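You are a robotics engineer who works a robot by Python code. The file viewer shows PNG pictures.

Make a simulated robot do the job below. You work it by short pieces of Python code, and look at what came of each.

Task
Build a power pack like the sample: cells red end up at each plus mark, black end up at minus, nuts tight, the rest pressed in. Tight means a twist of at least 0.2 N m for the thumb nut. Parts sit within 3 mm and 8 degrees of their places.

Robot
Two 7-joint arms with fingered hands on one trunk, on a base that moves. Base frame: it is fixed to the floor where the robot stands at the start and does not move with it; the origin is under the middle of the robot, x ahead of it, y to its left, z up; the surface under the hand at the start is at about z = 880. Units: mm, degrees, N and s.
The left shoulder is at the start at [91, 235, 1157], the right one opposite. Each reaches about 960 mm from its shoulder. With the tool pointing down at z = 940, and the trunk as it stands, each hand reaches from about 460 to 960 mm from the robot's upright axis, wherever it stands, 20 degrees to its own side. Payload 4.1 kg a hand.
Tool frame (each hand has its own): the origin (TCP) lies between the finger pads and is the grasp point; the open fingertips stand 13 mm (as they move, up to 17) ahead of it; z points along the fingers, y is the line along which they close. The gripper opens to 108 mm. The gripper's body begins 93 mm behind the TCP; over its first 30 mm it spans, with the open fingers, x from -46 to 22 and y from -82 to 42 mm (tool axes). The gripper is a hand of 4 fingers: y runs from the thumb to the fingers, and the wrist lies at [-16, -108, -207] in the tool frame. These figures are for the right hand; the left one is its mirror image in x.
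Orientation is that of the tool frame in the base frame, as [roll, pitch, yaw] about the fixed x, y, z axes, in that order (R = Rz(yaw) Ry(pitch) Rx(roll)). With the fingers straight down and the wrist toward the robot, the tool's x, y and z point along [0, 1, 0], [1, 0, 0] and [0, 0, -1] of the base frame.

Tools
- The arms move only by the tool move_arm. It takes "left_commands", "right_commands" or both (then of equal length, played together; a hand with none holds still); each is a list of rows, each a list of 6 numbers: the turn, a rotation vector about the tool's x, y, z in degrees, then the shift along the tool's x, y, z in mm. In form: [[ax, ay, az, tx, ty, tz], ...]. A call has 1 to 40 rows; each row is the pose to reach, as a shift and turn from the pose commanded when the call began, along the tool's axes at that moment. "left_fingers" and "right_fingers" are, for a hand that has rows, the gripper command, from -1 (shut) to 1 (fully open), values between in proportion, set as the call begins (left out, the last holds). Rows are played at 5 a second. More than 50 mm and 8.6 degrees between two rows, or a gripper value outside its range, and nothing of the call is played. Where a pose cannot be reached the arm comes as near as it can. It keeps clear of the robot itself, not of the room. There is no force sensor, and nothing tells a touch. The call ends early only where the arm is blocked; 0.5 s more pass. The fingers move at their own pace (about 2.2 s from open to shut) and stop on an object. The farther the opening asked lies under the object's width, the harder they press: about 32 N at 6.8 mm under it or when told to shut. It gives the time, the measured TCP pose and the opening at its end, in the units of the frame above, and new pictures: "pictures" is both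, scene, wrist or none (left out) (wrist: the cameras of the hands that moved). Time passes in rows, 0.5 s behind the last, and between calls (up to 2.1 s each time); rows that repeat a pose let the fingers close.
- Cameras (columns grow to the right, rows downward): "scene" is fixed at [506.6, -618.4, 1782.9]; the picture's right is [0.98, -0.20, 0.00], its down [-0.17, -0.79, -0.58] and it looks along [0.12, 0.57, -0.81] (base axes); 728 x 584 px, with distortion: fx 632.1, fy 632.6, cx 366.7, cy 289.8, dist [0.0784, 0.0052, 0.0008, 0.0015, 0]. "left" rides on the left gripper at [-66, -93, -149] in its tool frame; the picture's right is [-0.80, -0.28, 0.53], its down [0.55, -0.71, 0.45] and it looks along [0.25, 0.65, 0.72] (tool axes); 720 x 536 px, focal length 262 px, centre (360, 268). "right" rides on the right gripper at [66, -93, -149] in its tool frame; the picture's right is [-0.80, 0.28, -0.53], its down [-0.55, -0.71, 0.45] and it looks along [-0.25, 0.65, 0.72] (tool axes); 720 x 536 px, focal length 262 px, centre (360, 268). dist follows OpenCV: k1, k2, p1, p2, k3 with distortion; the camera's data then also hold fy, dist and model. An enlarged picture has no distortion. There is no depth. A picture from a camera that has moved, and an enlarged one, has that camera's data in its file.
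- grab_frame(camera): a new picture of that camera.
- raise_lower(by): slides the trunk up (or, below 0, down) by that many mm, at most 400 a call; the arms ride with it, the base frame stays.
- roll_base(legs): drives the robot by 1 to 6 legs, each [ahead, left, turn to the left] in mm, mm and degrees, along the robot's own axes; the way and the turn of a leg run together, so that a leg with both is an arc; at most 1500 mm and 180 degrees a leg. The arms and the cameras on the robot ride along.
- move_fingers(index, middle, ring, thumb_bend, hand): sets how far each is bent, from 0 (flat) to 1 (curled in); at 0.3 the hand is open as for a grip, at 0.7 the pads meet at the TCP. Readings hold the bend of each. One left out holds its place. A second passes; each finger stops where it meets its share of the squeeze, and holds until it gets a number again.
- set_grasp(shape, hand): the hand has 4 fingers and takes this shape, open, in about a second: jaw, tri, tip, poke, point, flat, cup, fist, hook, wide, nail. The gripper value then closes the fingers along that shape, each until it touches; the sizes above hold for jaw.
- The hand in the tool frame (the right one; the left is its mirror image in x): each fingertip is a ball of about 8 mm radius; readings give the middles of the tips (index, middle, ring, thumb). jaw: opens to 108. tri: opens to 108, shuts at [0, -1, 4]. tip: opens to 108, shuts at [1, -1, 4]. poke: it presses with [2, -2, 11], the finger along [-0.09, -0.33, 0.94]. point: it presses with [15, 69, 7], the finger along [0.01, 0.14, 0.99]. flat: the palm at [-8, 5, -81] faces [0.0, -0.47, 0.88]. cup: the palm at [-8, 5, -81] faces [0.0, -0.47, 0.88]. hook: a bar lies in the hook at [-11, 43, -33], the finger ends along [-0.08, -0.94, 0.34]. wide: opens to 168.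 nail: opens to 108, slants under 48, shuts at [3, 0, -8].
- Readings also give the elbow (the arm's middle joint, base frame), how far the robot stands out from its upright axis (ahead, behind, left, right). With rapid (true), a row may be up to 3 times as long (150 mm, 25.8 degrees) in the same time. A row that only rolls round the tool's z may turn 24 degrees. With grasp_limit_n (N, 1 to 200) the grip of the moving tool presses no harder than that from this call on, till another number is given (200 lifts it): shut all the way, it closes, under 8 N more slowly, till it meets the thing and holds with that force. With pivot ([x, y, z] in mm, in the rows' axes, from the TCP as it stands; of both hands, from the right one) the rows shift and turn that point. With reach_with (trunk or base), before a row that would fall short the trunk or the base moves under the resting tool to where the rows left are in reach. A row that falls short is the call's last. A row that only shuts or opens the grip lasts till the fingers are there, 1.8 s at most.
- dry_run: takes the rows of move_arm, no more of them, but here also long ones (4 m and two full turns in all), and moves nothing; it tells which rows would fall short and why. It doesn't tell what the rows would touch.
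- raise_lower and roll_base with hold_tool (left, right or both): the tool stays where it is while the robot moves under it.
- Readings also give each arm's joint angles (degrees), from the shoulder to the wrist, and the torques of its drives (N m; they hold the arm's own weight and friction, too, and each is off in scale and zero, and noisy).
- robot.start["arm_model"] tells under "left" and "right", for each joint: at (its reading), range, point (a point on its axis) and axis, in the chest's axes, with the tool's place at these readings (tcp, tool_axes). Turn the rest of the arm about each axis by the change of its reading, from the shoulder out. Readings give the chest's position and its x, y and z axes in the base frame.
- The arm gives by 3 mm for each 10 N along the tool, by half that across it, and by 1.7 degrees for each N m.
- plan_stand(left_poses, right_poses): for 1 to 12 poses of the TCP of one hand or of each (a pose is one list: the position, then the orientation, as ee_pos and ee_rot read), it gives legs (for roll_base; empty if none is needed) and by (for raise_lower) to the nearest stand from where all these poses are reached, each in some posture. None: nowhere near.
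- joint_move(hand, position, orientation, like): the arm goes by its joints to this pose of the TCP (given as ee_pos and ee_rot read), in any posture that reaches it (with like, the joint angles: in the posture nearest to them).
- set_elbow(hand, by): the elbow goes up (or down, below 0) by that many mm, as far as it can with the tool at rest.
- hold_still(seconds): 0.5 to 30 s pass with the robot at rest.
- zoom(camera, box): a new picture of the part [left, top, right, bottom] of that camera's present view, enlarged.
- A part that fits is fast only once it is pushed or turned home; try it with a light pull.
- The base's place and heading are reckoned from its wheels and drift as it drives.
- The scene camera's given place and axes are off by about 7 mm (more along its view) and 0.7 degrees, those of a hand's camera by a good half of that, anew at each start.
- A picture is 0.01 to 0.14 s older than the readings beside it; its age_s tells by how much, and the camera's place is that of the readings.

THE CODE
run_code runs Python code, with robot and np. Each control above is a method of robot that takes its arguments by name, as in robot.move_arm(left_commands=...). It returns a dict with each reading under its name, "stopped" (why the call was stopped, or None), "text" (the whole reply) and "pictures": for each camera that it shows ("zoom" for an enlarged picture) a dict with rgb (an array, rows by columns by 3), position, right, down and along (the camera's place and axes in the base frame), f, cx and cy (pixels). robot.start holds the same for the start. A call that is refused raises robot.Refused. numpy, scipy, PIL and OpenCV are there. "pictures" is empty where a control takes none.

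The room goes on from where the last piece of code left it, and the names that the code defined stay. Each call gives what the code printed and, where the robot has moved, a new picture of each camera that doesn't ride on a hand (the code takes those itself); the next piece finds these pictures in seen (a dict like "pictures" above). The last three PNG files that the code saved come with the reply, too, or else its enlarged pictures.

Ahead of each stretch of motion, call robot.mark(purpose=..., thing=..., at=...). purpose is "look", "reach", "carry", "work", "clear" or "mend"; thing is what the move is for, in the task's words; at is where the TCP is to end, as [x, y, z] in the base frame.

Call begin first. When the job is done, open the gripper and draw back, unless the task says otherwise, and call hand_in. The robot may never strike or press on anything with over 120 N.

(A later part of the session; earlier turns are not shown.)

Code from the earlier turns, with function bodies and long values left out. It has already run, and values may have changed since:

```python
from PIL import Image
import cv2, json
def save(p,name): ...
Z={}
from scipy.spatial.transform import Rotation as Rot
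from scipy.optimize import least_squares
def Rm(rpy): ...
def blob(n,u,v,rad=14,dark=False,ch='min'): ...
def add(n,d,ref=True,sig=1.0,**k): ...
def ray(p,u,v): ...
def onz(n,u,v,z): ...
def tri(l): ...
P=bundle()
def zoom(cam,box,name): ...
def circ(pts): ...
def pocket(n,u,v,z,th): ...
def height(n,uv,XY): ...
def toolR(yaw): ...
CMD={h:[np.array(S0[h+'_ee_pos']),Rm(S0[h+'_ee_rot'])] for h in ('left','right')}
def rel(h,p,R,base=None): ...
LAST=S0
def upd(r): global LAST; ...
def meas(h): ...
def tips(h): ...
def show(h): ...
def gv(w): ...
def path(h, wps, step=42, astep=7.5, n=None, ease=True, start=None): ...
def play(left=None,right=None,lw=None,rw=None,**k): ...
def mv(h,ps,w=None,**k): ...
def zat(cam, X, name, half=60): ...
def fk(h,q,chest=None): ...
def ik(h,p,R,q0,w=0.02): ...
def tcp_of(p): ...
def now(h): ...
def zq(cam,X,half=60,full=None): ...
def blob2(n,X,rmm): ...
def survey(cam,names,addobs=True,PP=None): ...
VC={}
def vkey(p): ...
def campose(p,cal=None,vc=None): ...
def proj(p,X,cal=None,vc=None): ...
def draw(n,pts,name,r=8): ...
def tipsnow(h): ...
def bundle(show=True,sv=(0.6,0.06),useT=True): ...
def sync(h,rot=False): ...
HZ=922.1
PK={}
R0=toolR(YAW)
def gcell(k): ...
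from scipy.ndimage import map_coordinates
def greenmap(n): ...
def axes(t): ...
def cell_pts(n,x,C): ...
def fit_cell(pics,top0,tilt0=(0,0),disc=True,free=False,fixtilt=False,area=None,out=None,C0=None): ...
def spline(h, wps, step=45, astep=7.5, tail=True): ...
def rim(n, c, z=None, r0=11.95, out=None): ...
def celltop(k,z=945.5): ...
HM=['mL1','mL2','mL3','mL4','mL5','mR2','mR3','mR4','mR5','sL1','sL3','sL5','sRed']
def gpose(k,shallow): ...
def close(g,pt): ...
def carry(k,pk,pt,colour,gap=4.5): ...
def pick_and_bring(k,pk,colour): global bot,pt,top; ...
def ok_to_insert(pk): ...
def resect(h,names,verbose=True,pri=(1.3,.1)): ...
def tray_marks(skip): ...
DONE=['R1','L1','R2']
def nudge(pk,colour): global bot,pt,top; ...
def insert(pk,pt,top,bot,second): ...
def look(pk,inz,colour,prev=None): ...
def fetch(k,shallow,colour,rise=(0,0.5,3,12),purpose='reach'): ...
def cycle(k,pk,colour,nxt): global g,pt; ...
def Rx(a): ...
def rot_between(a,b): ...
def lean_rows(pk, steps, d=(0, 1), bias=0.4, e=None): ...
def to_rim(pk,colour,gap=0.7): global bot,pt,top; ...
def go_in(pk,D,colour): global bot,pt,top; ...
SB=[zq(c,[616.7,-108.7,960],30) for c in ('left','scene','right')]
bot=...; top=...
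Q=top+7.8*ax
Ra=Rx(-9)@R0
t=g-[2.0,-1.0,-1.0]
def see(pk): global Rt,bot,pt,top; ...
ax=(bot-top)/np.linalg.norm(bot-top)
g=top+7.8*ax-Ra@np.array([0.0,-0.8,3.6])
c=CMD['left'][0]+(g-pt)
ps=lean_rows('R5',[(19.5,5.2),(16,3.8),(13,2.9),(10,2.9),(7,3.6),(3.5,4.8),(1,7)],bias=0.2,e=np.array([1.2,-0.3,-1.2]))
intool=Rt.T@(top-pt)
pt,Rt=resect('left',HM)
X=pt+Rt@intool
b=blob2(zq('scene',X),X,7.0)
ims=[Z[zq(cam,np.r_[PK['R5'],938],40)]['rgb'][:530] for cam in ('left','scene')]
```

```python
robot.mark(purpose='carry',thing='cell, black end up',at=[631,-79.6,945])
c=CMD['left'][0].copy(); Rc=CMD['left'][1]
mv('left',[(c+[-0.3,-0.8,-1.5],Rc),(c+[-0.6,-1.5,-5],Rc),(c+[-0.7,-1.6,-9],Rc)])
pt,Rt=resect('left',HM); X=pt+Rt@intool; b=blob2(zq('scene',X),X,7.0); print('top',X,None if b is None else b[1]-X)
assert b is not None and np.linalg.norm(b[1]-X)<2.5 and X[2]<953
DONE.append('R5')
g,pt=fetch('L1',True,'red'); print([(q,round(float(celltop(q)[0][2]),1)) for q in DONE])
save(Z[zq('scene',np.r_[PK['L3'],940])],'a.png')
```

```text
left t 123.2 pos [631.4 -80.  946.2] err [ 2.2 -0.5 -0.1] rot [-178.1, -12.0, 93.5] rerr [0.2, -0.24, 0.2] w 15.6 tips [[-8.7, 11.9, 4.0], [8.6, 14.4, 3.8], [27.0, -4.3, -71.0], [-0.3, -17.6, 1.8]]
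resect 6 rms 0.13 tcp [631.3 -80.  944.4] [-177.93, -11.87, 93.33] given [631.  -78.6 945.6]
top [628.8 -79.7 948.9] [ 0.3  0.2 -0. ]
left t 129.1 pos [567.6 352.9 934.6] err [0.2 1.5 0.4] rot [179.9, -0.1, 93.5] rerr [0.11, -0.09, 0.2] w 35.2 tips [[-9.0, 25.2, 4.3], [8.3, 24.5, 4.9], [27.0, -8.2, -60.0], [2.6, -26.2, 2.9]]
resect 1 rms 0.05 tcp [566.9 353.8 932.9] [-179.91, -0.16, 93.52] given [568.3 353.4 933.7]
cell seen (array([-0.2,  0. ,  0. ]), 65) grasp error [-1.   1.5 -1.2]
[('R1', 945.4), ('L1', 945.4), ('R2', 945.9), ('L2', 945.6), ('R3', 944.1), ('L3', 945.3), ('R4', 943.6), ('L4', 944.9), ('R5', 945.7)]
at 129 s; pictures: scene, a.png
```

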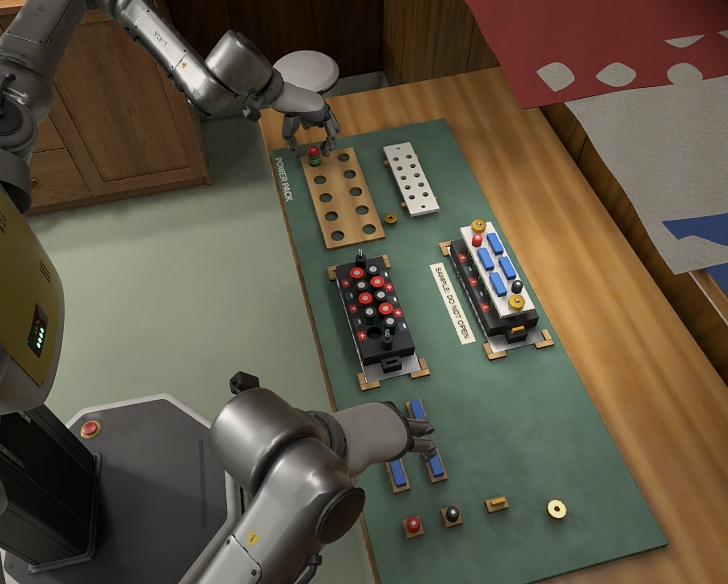

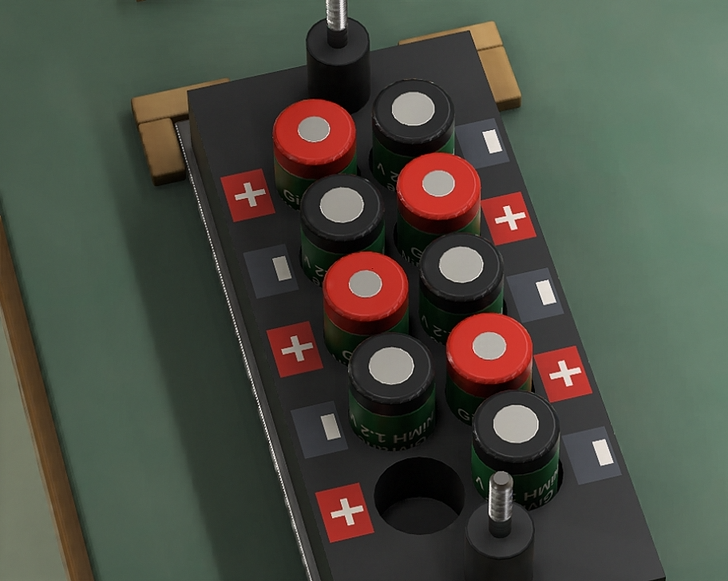

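```python
PK['L5']=PK['L5']+[-0.1,0.6]
pt=pt+0.4*((np.array(LAST['left_ee_pos'])+[-0.3,-0.3,-1.1])-pt)
pick_and_bring('L1','L5','red')
if np.linalg.norm(bot[:2]-PK['L5'])<4 and 1<bot[2]-HZ<8: to_rim('L5','red',gap=0.8)
```

```text
left t 130.5 pos [568.3 351.6 934. ] err [ 0.2  1.1 -1. ] rot [179.8, -0.1, 93.5] rerr [0.11, -0.19, 0.2] w 18.9 tips [[-10.3, 12.8, 3.7], [8.9, 17.1, 4.5], [27.0, -8.2, -60.0], [1.7, -19.8, 3.4]]
grip [ 2.  -1.1  0.4]
left t 135.1 pos [603.1 -80.7 969.2] err [ 2.   0.2 -0.4] rot [179.8, -0.1, 93.5] rerr [0.11, -0.19, 0.2] w 15.8 tips [[-9.8, 11.7, 4.6], [10.6, 15.2, 4.1], [27.1, -4.0, -70.9], [0.2, -16.2, 2.4]]
resect 6 rms 0.15 tcp [602.9 -81.2 967.3] [-179.98, -0.14, 93.47] given [602.5 -80.5 969. ]
arm offset [ 1.8 -0.3 -2.3]
cell top [601.4 -80.  969.2] bottom [602.2 -79.1 925.9] tilt [1.  1.1] edges [33, 30, 35] discs 3 med 0.16 
cell top [601.4 -80.  969.2] bottom [602.2 -79.1 925.9] tilt [1.  1.1] edges [33, 30, 34] discs 3 med 0.15 
in tool [ 1.3 -1.4 -1.9] [ 2.  -0.6 41.4] off [0.7 1.4 3.8]
left t 136.0 pos [602.5 -82.4 967.3] err [1.9 0.1 0.7] rot [179.8, -0.1, 93.5] rerr [0.11, -0.19, 0.2] w 15.8 tips [[-9.8, 11.7, 4.6], [10.6, 15.2, 4.1], [27.1, -4.0, -70.9], [0.2, -16.2, 2.4]]
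resect 6 rms 0.14 tcp [602.1 -83.2 964.5] [179.99, -0.13, 93.44] given [602.6 -81.9 965.3]
arm offset [ 1.5 -0.7 -2.1]
cell top [600.7 -81.8 966.2] bottom [601.8 -81.2 922.9] tilt [1.5 0.9] edges [31, 29, 35] discs 3 med 0.12 
cell top [600.7 -81.9 966.2] bottom [601.8 -81.2 922.9] tilt [1.4 0.9] edges [31, 29, 35] discs 3 med 0.12 
in tool [ 1.4 -1.4 -1.8] [ 1.9 -0.2 41.5] off [ 0.3 -0.7  0.8]
at 136 s; pictures: scene, a.png
```

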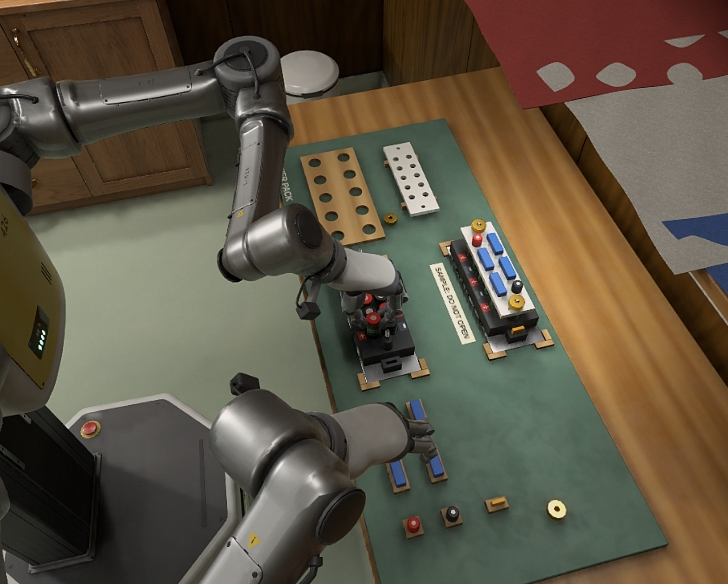

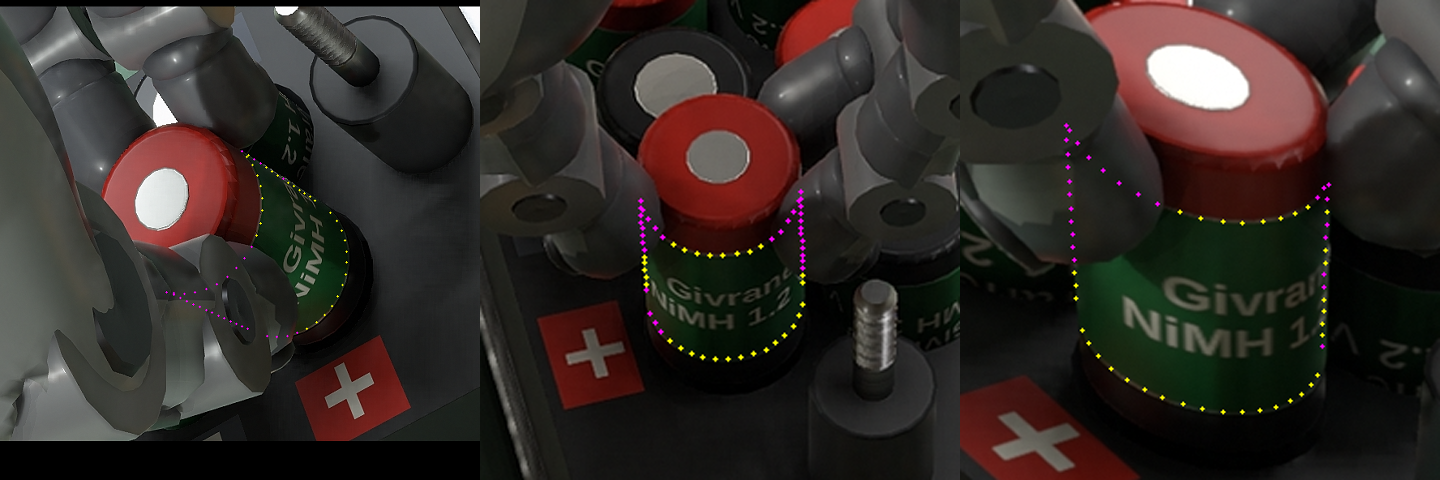

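```python
c=CMD['left'][0]+[-0.3,0.9,0]
mv('left',[(c-[0,0,d],R0) for d in (0,1,2.5,5.5,9)])
p2,Rt=resect('left',HM); print('moved',p2-pt)
ims=[Z[zq(cam,np.r_[PK['L5'],938],40)]['rgb'][:530] for cam in ('left','scene')]; Image.fromarray(np.hstack(ims)).save('b.png')
X=p2+(top-pt); b=blob2(zq('scene',X),X,7.0); print('top against plan',X,None if b is None else b[1]-X)
```

```text
left t 137.5 pos [601.8 -82.  956.5] err [ 1.5 -0.4 -1.1] rot [179.9, -0.2, 93.5] rerr [0.21, -0.09, 0.2] w 15.8 tips [[-9.8, 11.7, 4.6], [10.6, 15.2, 4.1], [27.1, -4.0, -70.9], [0.2, -16.2, 2.4]]
resect 5 rms 0.14 tcp [601.7 -83.2 955.2] [-179.97, -0.11, 93.46] given [601.3 -82.5 956.6]
moved [-0.5 -0.  -9.3]
top against plan [600.2 -81.9 957. ] [0.1 0.7 0. ]
at 138 s; pictures: scene, b.png
```

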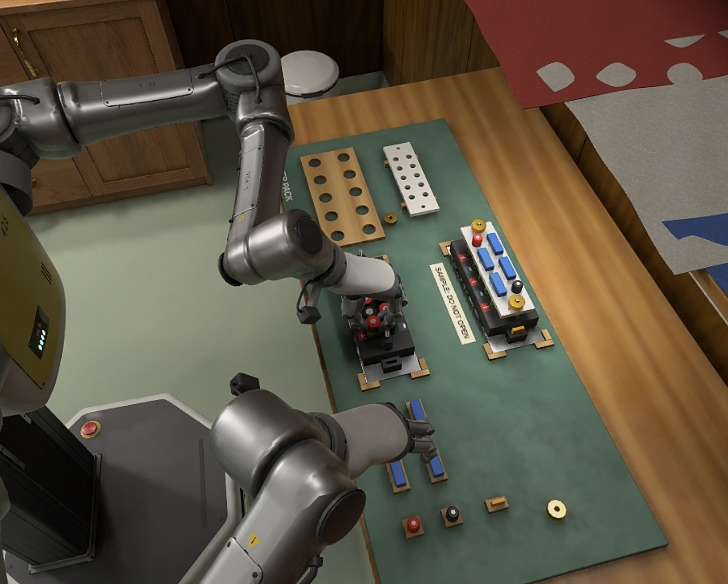

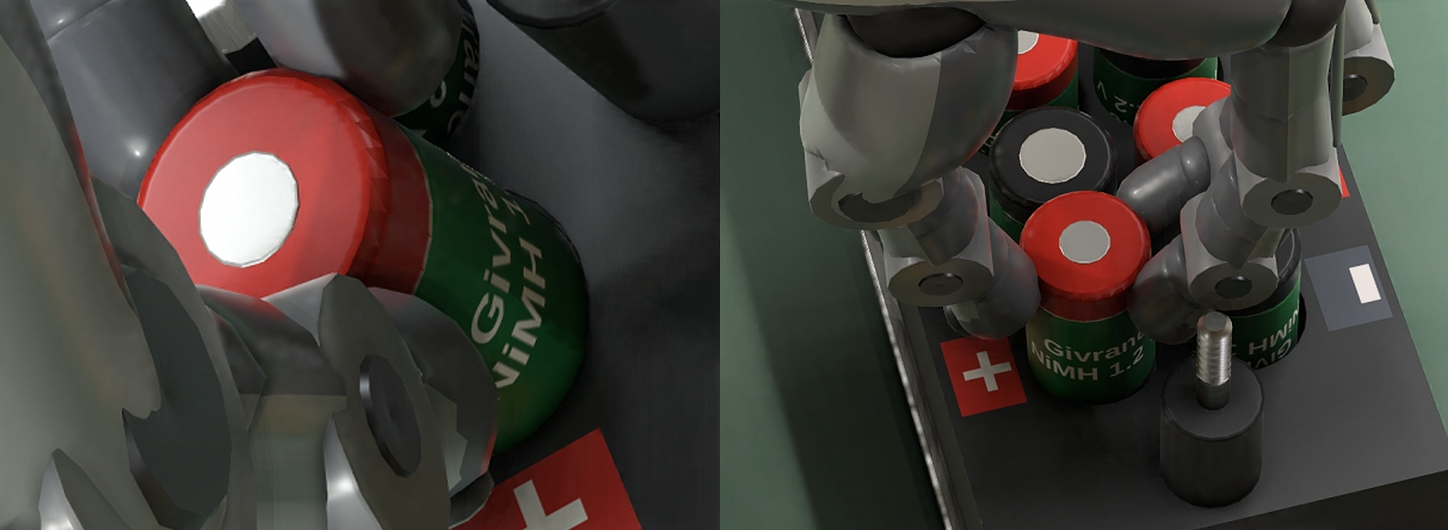

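```python
DONE.append('L5')
LA,LB=P['hA'].copy(),P['hB'].copy(); d=LA-LB; LYAW=np.degrees(np.arctan2(-d[0],d[1])); print(LYAW,np.linalg.norm(d))
RL=toolR(LYAW-0.15); g=(LA+LB)/2; g[2]=912.3; g=g-RL@np.array([0.5,-0.5,0])
robot.mark(purpose='reach',thing='lid',at=g.tolist())
c=CMD['left'][0].copy(); pre=[(c+[0,0,d],R0) for d in (0.7,1.8,4,12)]; sv=CMD['left']; CMD['left']=list(pre[-1]); t=g-[0.8,0.8,-0.7]
ps=spline('left',[([c[0],c[1],1002],R0),([640,90,1000],R0),([t[0],t[1],965],RL),(t+[0,0,12],RL)],tail=False); CMD['left']=sv
print(robot.dry_run(left_commands=[rel('left',*q) for q in pre+ps+[(t,RL)]])['text'].split('\n')[0])
mv('left',pre+ps+[(t+[0,0,3],RL),(t,RL)],w=76)
print([(q,round(float(celltop(q)[0][2]),1)) for q in DONE])
save(Z[zq('scene',np.r_[PK['L3'],940],70)],'a.png'); save(Z[zq('scene',g)],'b.png'); save(robot.grab_frame(camera='left')['pictures']['left'],'l.png')
```

```text
3.680519955096948 165.89928929775277
every row is in reach
left t 142.9 pos [744.4 262.7 913.4] err [0.6 0.5 0.4] rot [179.9, -0.1, 93.5] rerr [0.11, -0.09, -0.03] w 74.5 tips [[-8.4, 46.4, 4.4], [9.3, 46.1, 4.1], [26.6, -7.0, -59.8], [5.2, -46.2, 2.7]]
[('R1', 945.4), ('L1', 945.4), ('R2', 945.9), ('L2', 945.6), ('R3', 944.1), ('L3', 945.3), ('R4', 943.6), ('L4', 944.8), ('R5', 945.6), ('L5', 942.7)]
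at 143 s; pictures: scene, a.png, b.png, l.png
```

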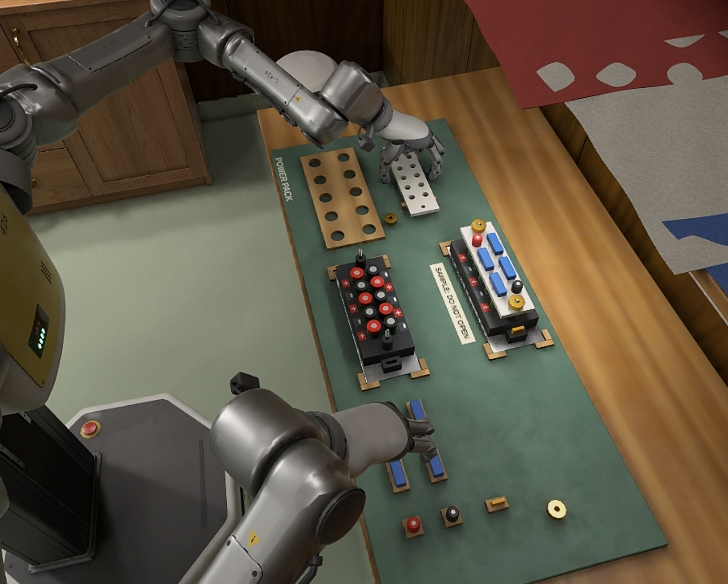

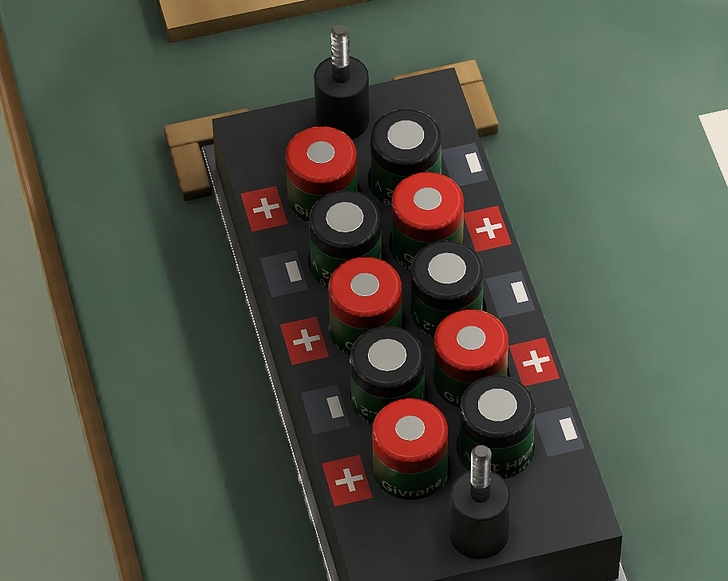

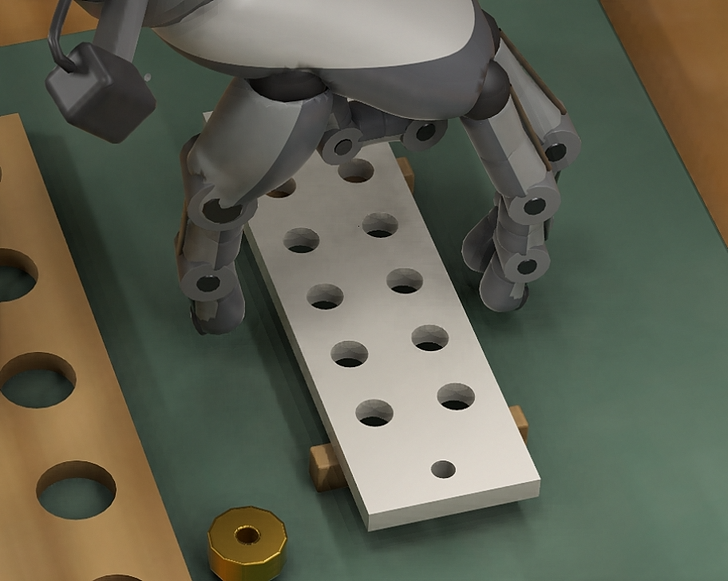

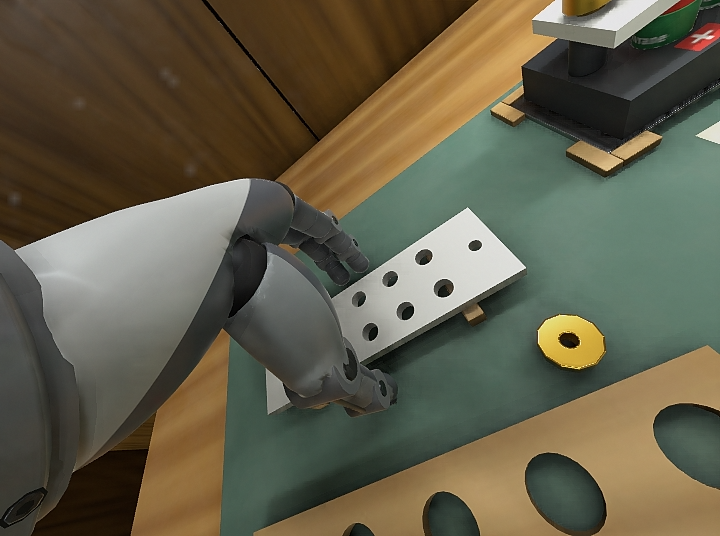

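```python
def graymap(n):
    p=Z[n]
    if 'gr' not in p: p['gr']=cv2.GaussianBlur(p['rgb'].astype(np.float32).mean(2),(0,0),0.8)
    return p['gr']
def circle_edges(c,r,m=24,sign=1):
    th=np.linspace(0,2*np.pi,m,endpoint=False); d=np.c_[np.cos(th),np.sin(th),0*th]
    return np.array(c)+r*d,sign*d,np.c_[-np.sin(th),np.cos(th),0*th]
def cat(l): return [np.vstack([x[i] for x in l]) for i in range(3)]
def fit_rigid(pics,model,p0,Rm0,fmap=graymap,thr=10,wins=(2.5,1.2,0.6,0.4),pri=(3,3,3,2,2,2),out=None,tag='',minin=None):
    # model: points, direction toward the bright side, tangent (object frame)
    M,Nn,Tg=model; x=np.zeros(6)
    def pose(y): return p0+y[:3],Rot.from_rotvec(np.radians(y[3:])).as_matrix()@Rm0
    for win in wins:
        p,R=pose(x); ob=[]
        for n in pics:
            X=p+M@R.T; u=proj(Z[n],X); nn=proj(Z[n],X+.3*Nn@R.T)-u; tg=proj(Z[n],X+.3*Tg@R.T)-u
            nr=np.c_[-tg[:,1],tg[:,0]]; nr/=np.linalg.norm(nr,axis=1)[:,None]; nr*=np.sign((nr*nn).sum(1))[:,None]
            o,Rc=campose(Z[n]); sc=np.mean(Z[n]['f']/((X-o)@Rc[:,2])); k=win*sc+1; s=np.arange(-int(k)-3,int(k)+3.1,.25); q=u[:,None]+s[None,:,None]*nr[:,None]
            pr=map_coordinates(fmap(n),[q[...,1],q[...,0]],order=1,cval=np.nan); gr=pr[:,8:]-pr[:,:-8]; ss=s[4:-4]
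            sco=np.nan_to_num(gr*np.exp(-(ss/k)**2/1.2)*(np.abs(ss)<=k))
            if minin is not None: sco=sco*np.nan_to_num(np.roll(pr,-4,1)[:,8:]>minin)
            j=sco.argmax(1); ok=(sco.max(1)>thr)&(np.abs(ss[j])<k-.3)
            ob.append((n,ok,u+ss[j][:,None]*nr,nr,sc))
        def f(y):
            p,R=pose(y); r=[y/np.array(pri,float)]
            for n,ok,tg,nr,sc in ob: r.append(((proj(Z[n],p+M[ok]@R.T)-tg[ok])*nr[ok]).sum(1)/sc/0.2)
            return np.concatenate(r)
        s=least_squares(f,x,loss='cauchy',f_scale=max(win*1.5,0.8),x_scale='jac'); x=s.x
    p,R=pose(x)
    print(tag,'fit',np.round(p,2).tolist(),np.round(Rot.from_matrix(R).as_euler('xyz',degrees=True),2).tolist(),'edges',[int(o[1].sum()) for o in ob],'med',round(float(np.median(np.abs(s.fun[6:])))*.2,3))
    if out:
        ims=[]
        for n,ok,tg,nr,sc in ob:
            im=Z[n]['rgb'].copy()
            for a_,k in zip(proj(Z[n],p+M@R.T),ok):
                if np.all(np.abs(a_)<5000): cv2.circle(im,tuple(np.round(a_*8).astype(int)),8,(0,255,0) if k else (255,0,255),-1,cv2.LINE_AA,3)
            ims.append(im[:530,:720])
        if len(ims)>2:
            ims+=[np.zeros_like(ims[0])]*(len(ims)%2); im=np.vstack([np.hstack(ims[i:i+2]) for i in range(0,len(ims),2)])
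        else: im=np.hstack(ims)
        Image.fromarray(im).save(out)
    return p,R
LH={'A':(0,83,0),'B':(0,-83,0)}
for i in range(5): LH['L%d'%(i+1)]=(-13.5,54-27*i,0); LH['R%d'%(i+1)]=(13.5,54-27*i,0)
LID=cat([circle_edges(v,3.75 if k in 'AB' else 5.75) for k,v in LH.items()])
def Rz(a): return Rot.from_rotvec([0,0,np.radians(a)]).as_matrix()
s_=zq('scene',g); lp_,lR_=fit_rigid([s_,'a','l1'],LID,(LA+LB)/2,Rz(LYAW),out='a.png',tag='lid')
for k in ('B','L5','R5','L4'):
    X=lp_+lR_@LH[k]; print(k,X,np.round(rim(s_,X,z=X[2],r0=(3.75 if k=='B' else 5.75)+1.0)[0],2).tolist())
resect('right',HM+['sBlk'])
SS={k:[zq(c,X,25) for c in ('scene','right')] for k,X in (('A',[607,56.8,960]),('B',[616.8,-109,960]))}
Image.fromarray(np.vstack([np.hstack([Z[n]['rgb'][:530,:720] for n in SS[k]]) for k in 'AB'])).save('b.png')
```

```text
lid fit [744.17, 263.51, 912.78] [0.39, -0.04, 3.69] edges [249, 288, 288] med 0.11
B [749.5 180.7 912.2] [749.37, 180.68, 3.79]
L5 [734.2 208.8 912.4] [734.05, 208.86, 5.97]
R5 [761.1 210.5 912.4] [761.01, 210.46, 5.99]
L4 [732.4 235.7 912.6] [732.3, 235.77, 5.98]
resect 10 rms 0.2 tcp [ 543.4 -329.9 1050.9] [-179.94, 0.14, 105.24] given [ 542.7 -329.6 1051.6]
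at 143 s; pictures: a.png, b.png
```

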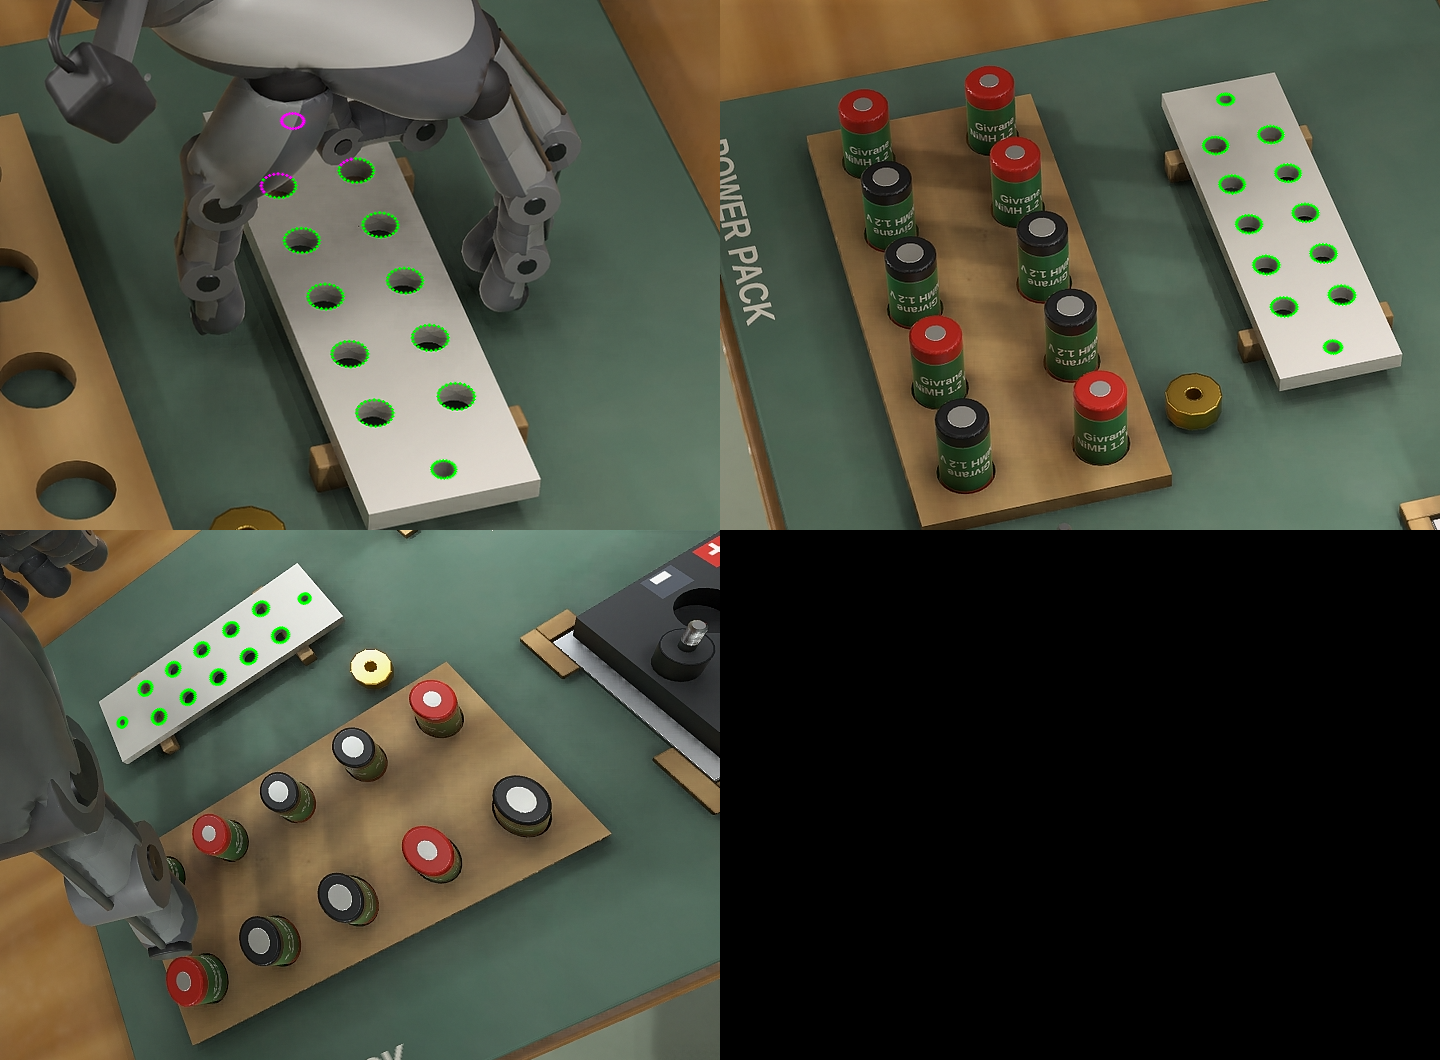

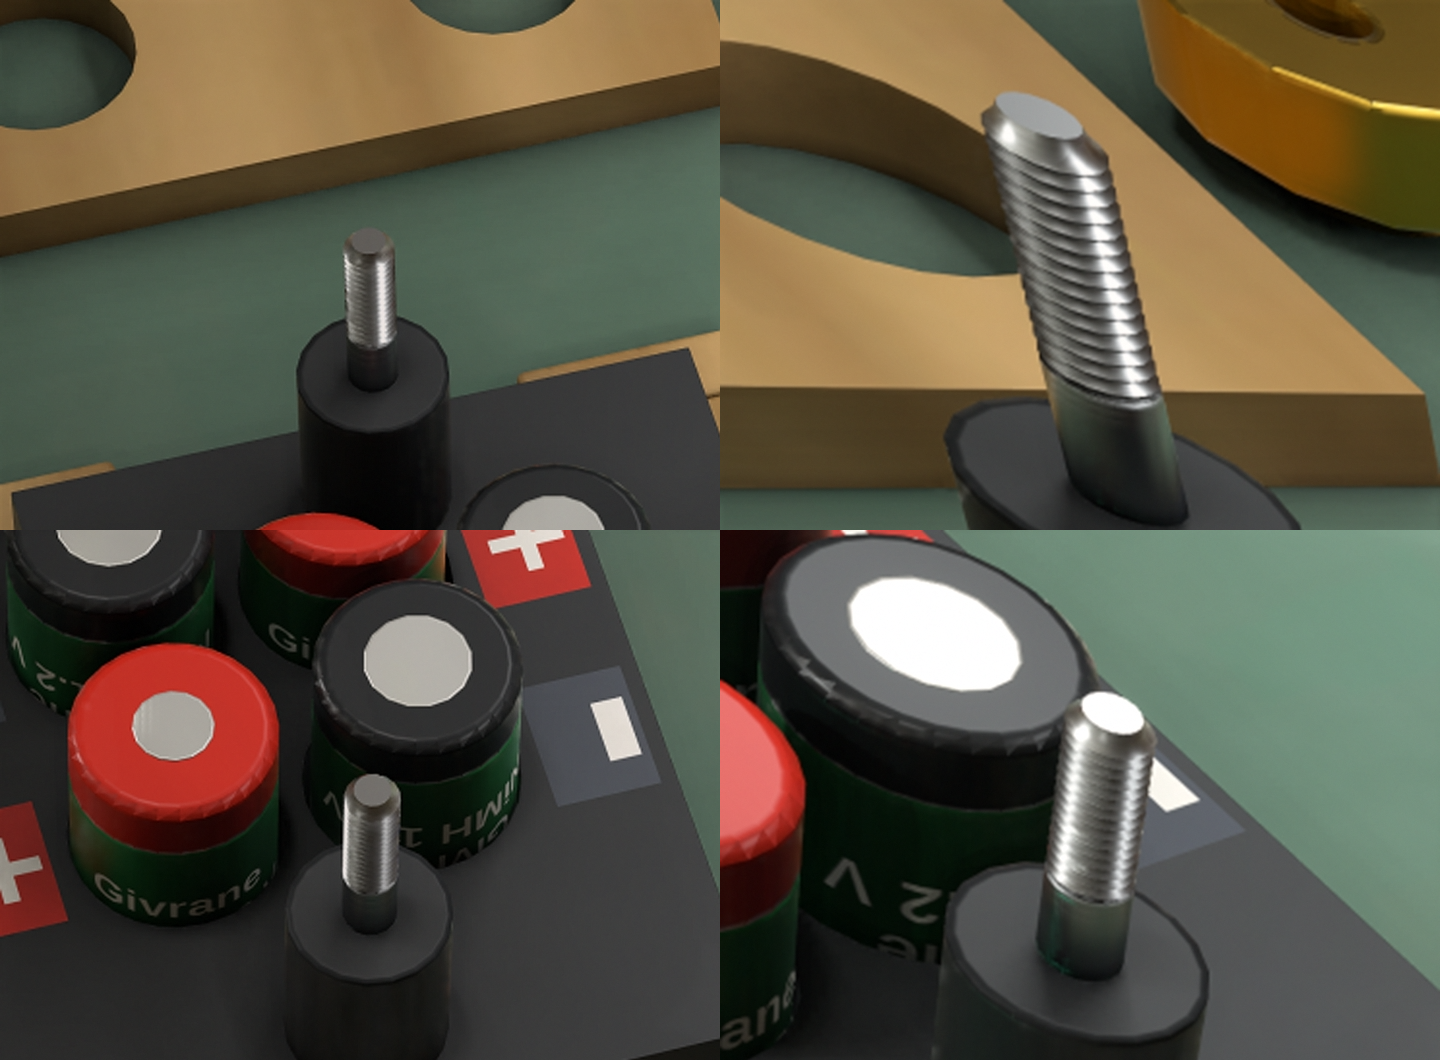

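```python
Image.fromarray(np.hstack([Z[n]['rgb'][:530,:720] for n in SB])).save('c.png')
STA=tri([(SS['A'][0],368,241),(SS['A'][1],319,115),('l3',486,266),('r4',190,79)]); STB=tri([(SS['B'][0],373,261),(SS['B'][1],392,184),('r5',418,157)])
print(STA.round(2).tolist(),STB.round(2).tolist(),np.linalg.norm(STA-STB))
LID=cat([circle_edges(v,3.8 if k in 'AB' else 5.97) for k,v in LH.items()])
def cam_from_model(h,pics,model,p,R,**k):
    # hand pose from a model whose place is known
    key=vkey(Z[pics[0]]); VC[key]=np.zeros(6); p1,R1_=fit_rigid(pics,model,p,R,pri=(3,3,3,.2,.2,.2),**k)
    pt,Rt=tcp_of(Z[pics[0]]); Q=R@R1_.T
    return p+Q@(pt-p1),Q@Rt
pics=[zq('left',lp_+lR_@[0,-45,0],90)]
pt,Rt=cam_from_model('left',pics,LID,lp_,lR_,out='a.png'); print(pt,pt-g)
c=CMD['left'][0]+0.8*(g-pt)
mv('left',[(c,RL)]*5,w=0,grasp_limit_n=18)
save(Z[zq('scene',g)],'b.png')
```

```text
[606.95, 57.11, 969.42] [617.3, -109.37, 968.92] 166.802647424686
 fit [745.2, 261.76, 913.44] [0.16, -0.02, 3.44] edges [168] med 0.041
[744.  264.6 912.7] [-0.6  1.5  0.4]
left t 144.4 pos [745.8 262.4 913.8] err [1.6 1.4 1.2] rot [179.9, -0.1, 93.5] rerr [0.11, -0.09, -0.03] w 50.9 tips [[-9.4, 32.4, 3.7], [8.9, 32.8, 4.4], [27.0, -7.2, -61.7], [3.1, -33.6, 2.7]]
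at 144 s; pictures: scene, a.png, b.png
```

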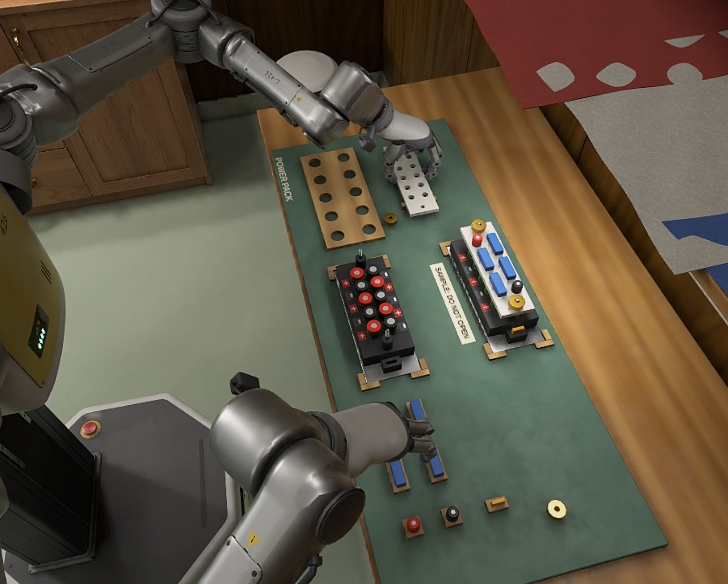

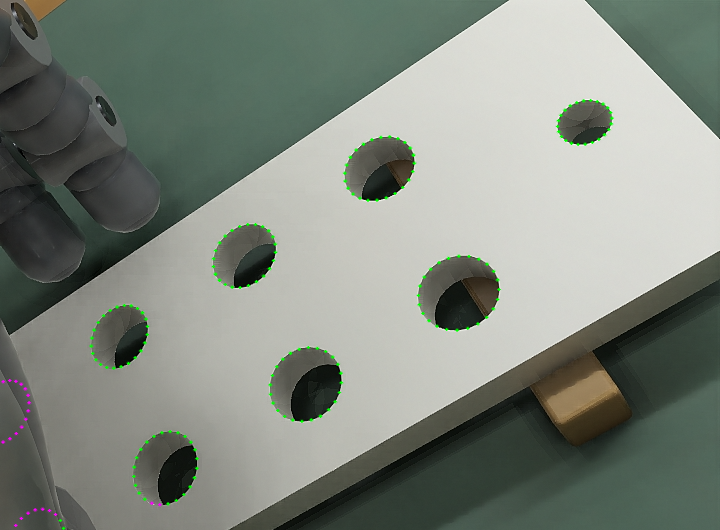

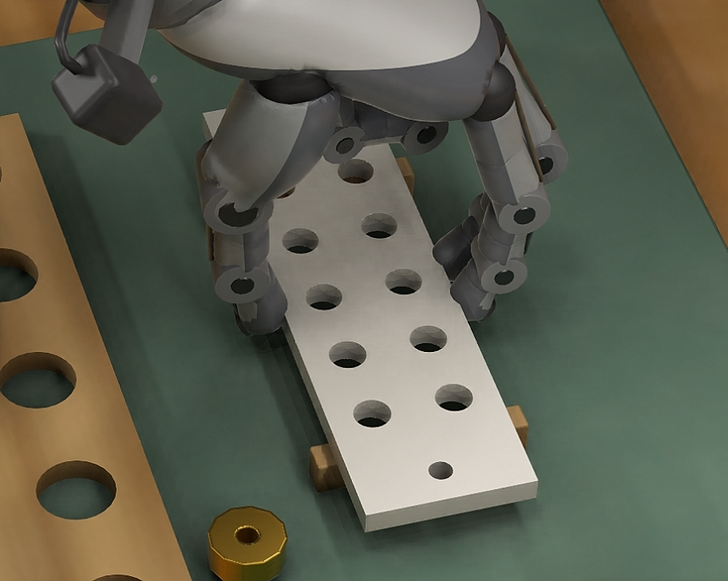

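```python
HC=(STA+STB)/2; d=STA-STB; HYAW=np.degrees(np.arctan2(-d[0],d[1])); print(HC,HYAW)
robot.mark(purpose='carry',thing='lid',at=[float(HC[0]),float(HC[1]),953.0])
c=CMD['left'][0].copy()
mv('left',[(c+[0,0,2],RL),(c+[0,0,9],RL),(c+[-2,-4,26],RL),(c+[-12,-22,52],RL),(c+[-26,-48,72],RL),(c+[-33,-61,78],RL)])
def see_lid(p0,R0_,cams=('left','scene'),marks=None,wins=(4,2,1,.5)):
    pt,Rt=resect('left',marks or HM)
    if 'right' in cams: resect('right',HM+['sBlk'],verbose=False)
    pics=[zq('left',p0+R0_@[0,-45,0],90),zq('scene',p0+R0_@[0,-35,0],60)]
    if 'right' in cams: pics.append(zq('right',p0+R0_@[0,-40,0],80))
    p,R=fit_rigid([x for x in pics if x],LID,p0,R0_,out='a.png',tag='lid',wins=wins)
    print('in tool',Rt.T@(p-pt),'arm',pt-CMD['left'][0]); return pt,Rt,p,R
pt,Rt,lp,lR=see_lid(lp_+[-33.7,-61,77.5],lR_)
```

```text
[612.1 -26.1 969.2] 3.5562891697006496
left t 146.1 pos [712.4 200.1 989.5] err [ 1.2  0.1 -1.1] rot [179.8, -0.2, 93.5] rerr [0.21, -0.19, -0.03] w 48.9 tips [[-10.0, 33.0, 4.0], [8.9, 32.8, 4.4], [28.2, -3.8, -71.3], [2.8, -32.8, 2.4]]
resect 4 rms 0.16 tcp [711.3 201.5 989.2] [179.97, -0.23, 93.48] given [712.7 202.2 989.7]
lid fit [709.72, 201.01, 988.96] [0.45, -0.08, 3.25] edges [167, 255] med 0.073
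in tool [-0.4 -1.6  0.2] arm [ 0.1  1.5 -1.5]
at 146 s; pictures: scene, a.png
```

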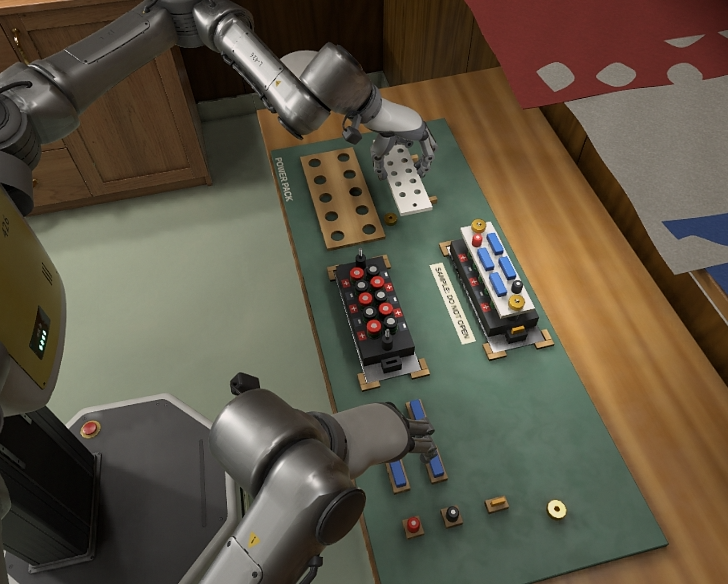

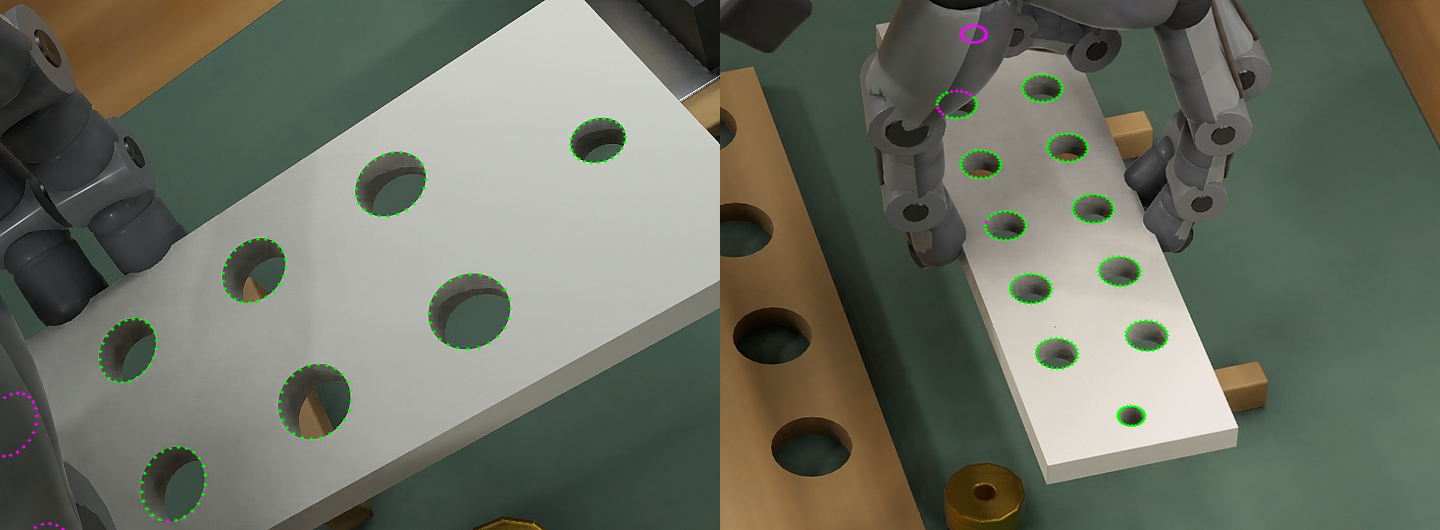

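```python
HYAW=3.5
def lyaw(R): return Rot.from_matrix(R).as_euler('xyz',degrees=True)[2]
Q=Rz(HYAW-lyaw(lR)); RL=Q@CMD['left'][1]; tgt=HC+[0,0,11.2]; t=tgt-Q@(lp-pt)-np.array([1.2,-0.3,-1.7])
mv('left',spline('left',[([660,90,1000],RL),(t+[0,0,16],RL),(t+[0,0,3],RL)],tail=False,step=40)+[(t,RL)])
def lid_err():
    ea=(lp+lR@[0,83.25,-8])-STA; eb=(lp+lR@[0,-83.25,-8])-STB; print('A',ea.round(2).tolist(),'B',eb.round(2).tolist()); return ea,eb
pt,Rt,lp,lR=see_lid(tgt,Q@lR,cams=('left','scene','right')); ea,eb=lid_err()
```

```text
left t 148.4 pos [612.5 -25.9 981.9] err [-0.  -0.6 -0.4] rot [179.9, -0.2, 93.5] rerr [0.21, -0.09, -0.28] w 48.9 tips [[-10.0, 33.0, 4.0], [8.9, 32.8, 4.4], [28.2, -3.8, -71.3], [2.8, -32.8, 2.4]]
resect 7 rms 0.22 tcp [613.  -25.8 981. ] [-179.98, -0.12, 93.47] given [613.3 -25.8 982.8]
lid fit [611.56, -26.35, 980.77] [0.49, 0.07, 3.18] edges [168, 231, 204] med 0.057
in tool [-0.4 -1.4  0.3] arm [ 0.4 -0.5 -1.2]
A [-0.03, -0.27, 4.06] B [-1.13, -0.03, 3.15]
at 148 s; pictures: scene, a.png
```

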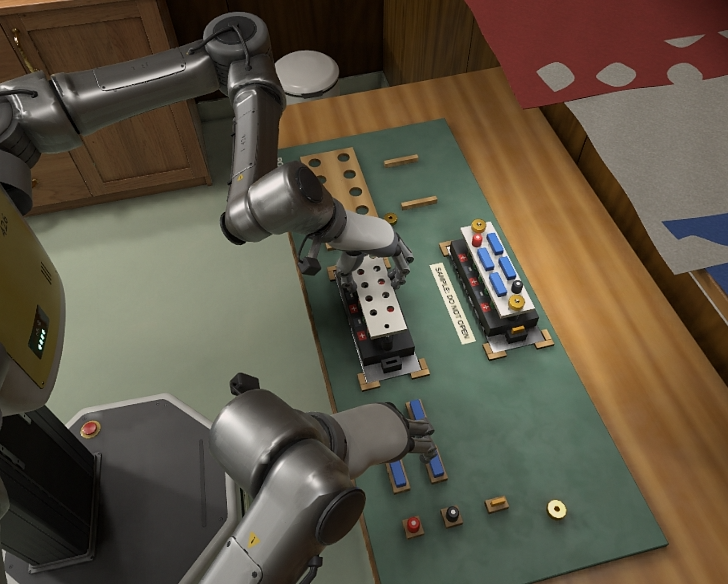

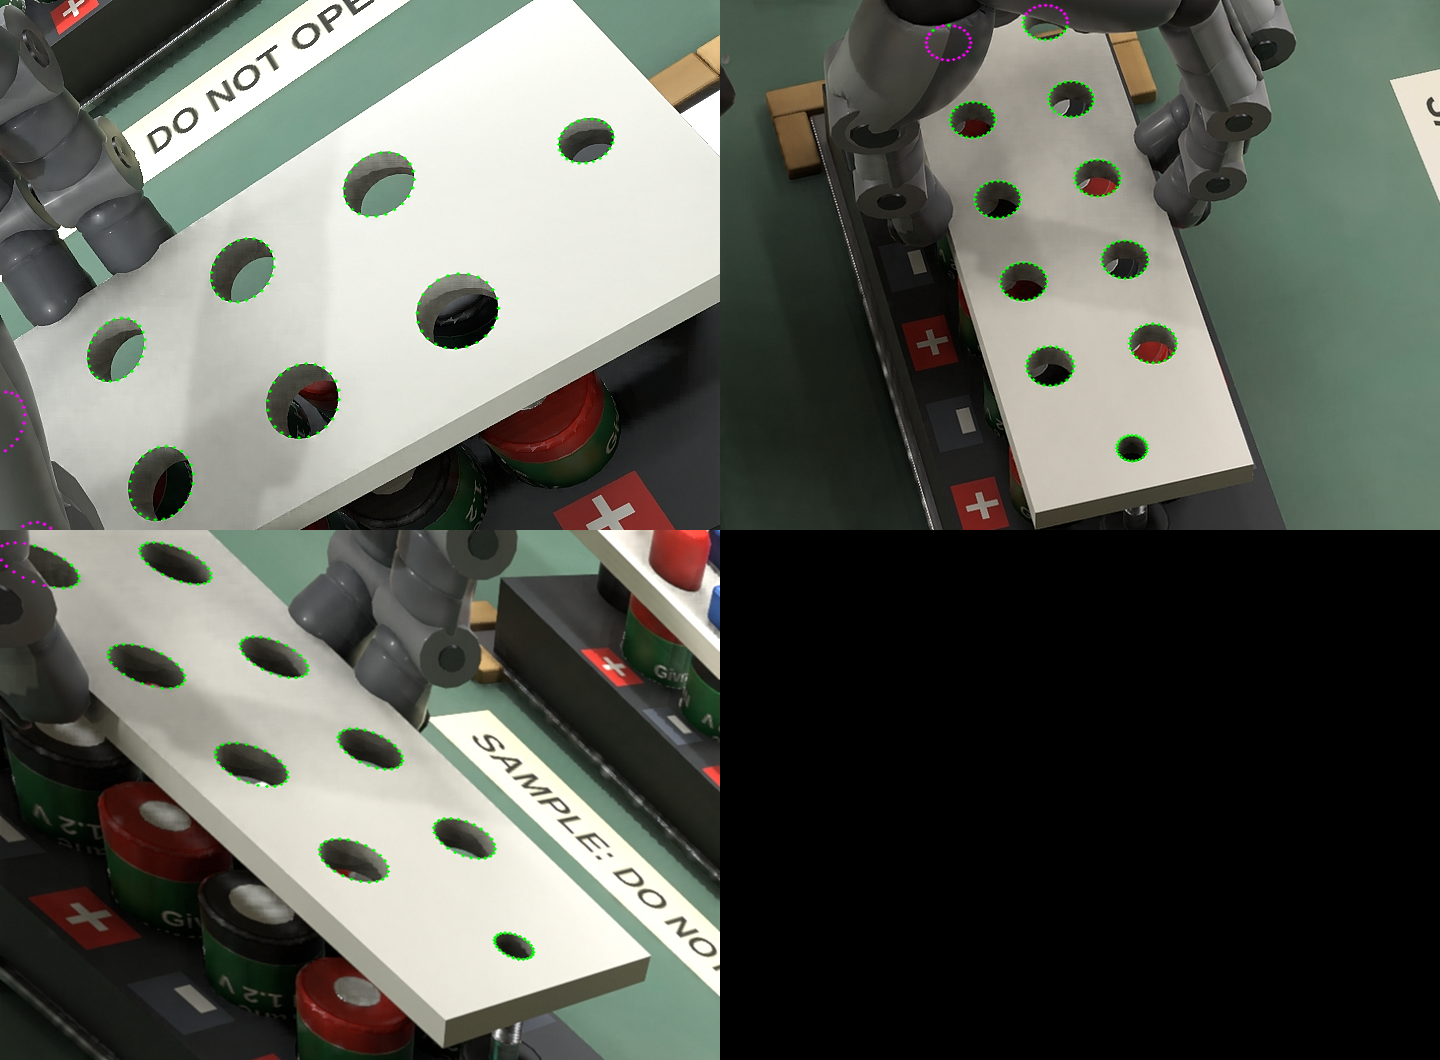

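```python
RL=Rz(0.35)@RL; c=CMD['left'][0]+[0.35,0.25,0]
mv('left',[(c-[0,0,d],RL) for d in (0.3,1.8,4,7.5)])
pt,Rt,lp,lR=see_lid(lp+[0.5,0.2,-7.5],lR,cams=('left','scene','right')); ea,eb=lid_err()
```

```text
left t 149.7 pos [614.4 -25.7 974.2] err [ 1.5 -0.6 -0.6] rot [-179.9, -0.2, 94.0] rerr [0.19, 0.11, -0.13] w 48.9 tips [[-10.0, 33.0, 4.0], [8.9, 32.8, 4.4], [28.2, -3.8, -71.3], [2.8, -32.8, 2.4]]
resect 6 rms 0.31 tcp [614.3 -25.6 973.9] [-179.95, -0.27, 93.96] given [614.5 -25.2 975.7]
lid fit [612.83, -26.07, 973.7] [0.58, 0.14, 3.66] edges [164, 228, 204] med 0.057
in tool [-0.4 -1.5  0.2] arm [ 1.4 -0.5 -0.9]
A [0.54, -0.03, -2.88] B [0.81, 0.3, -4.06]
at 150 s; pictures: scene, a.png
```

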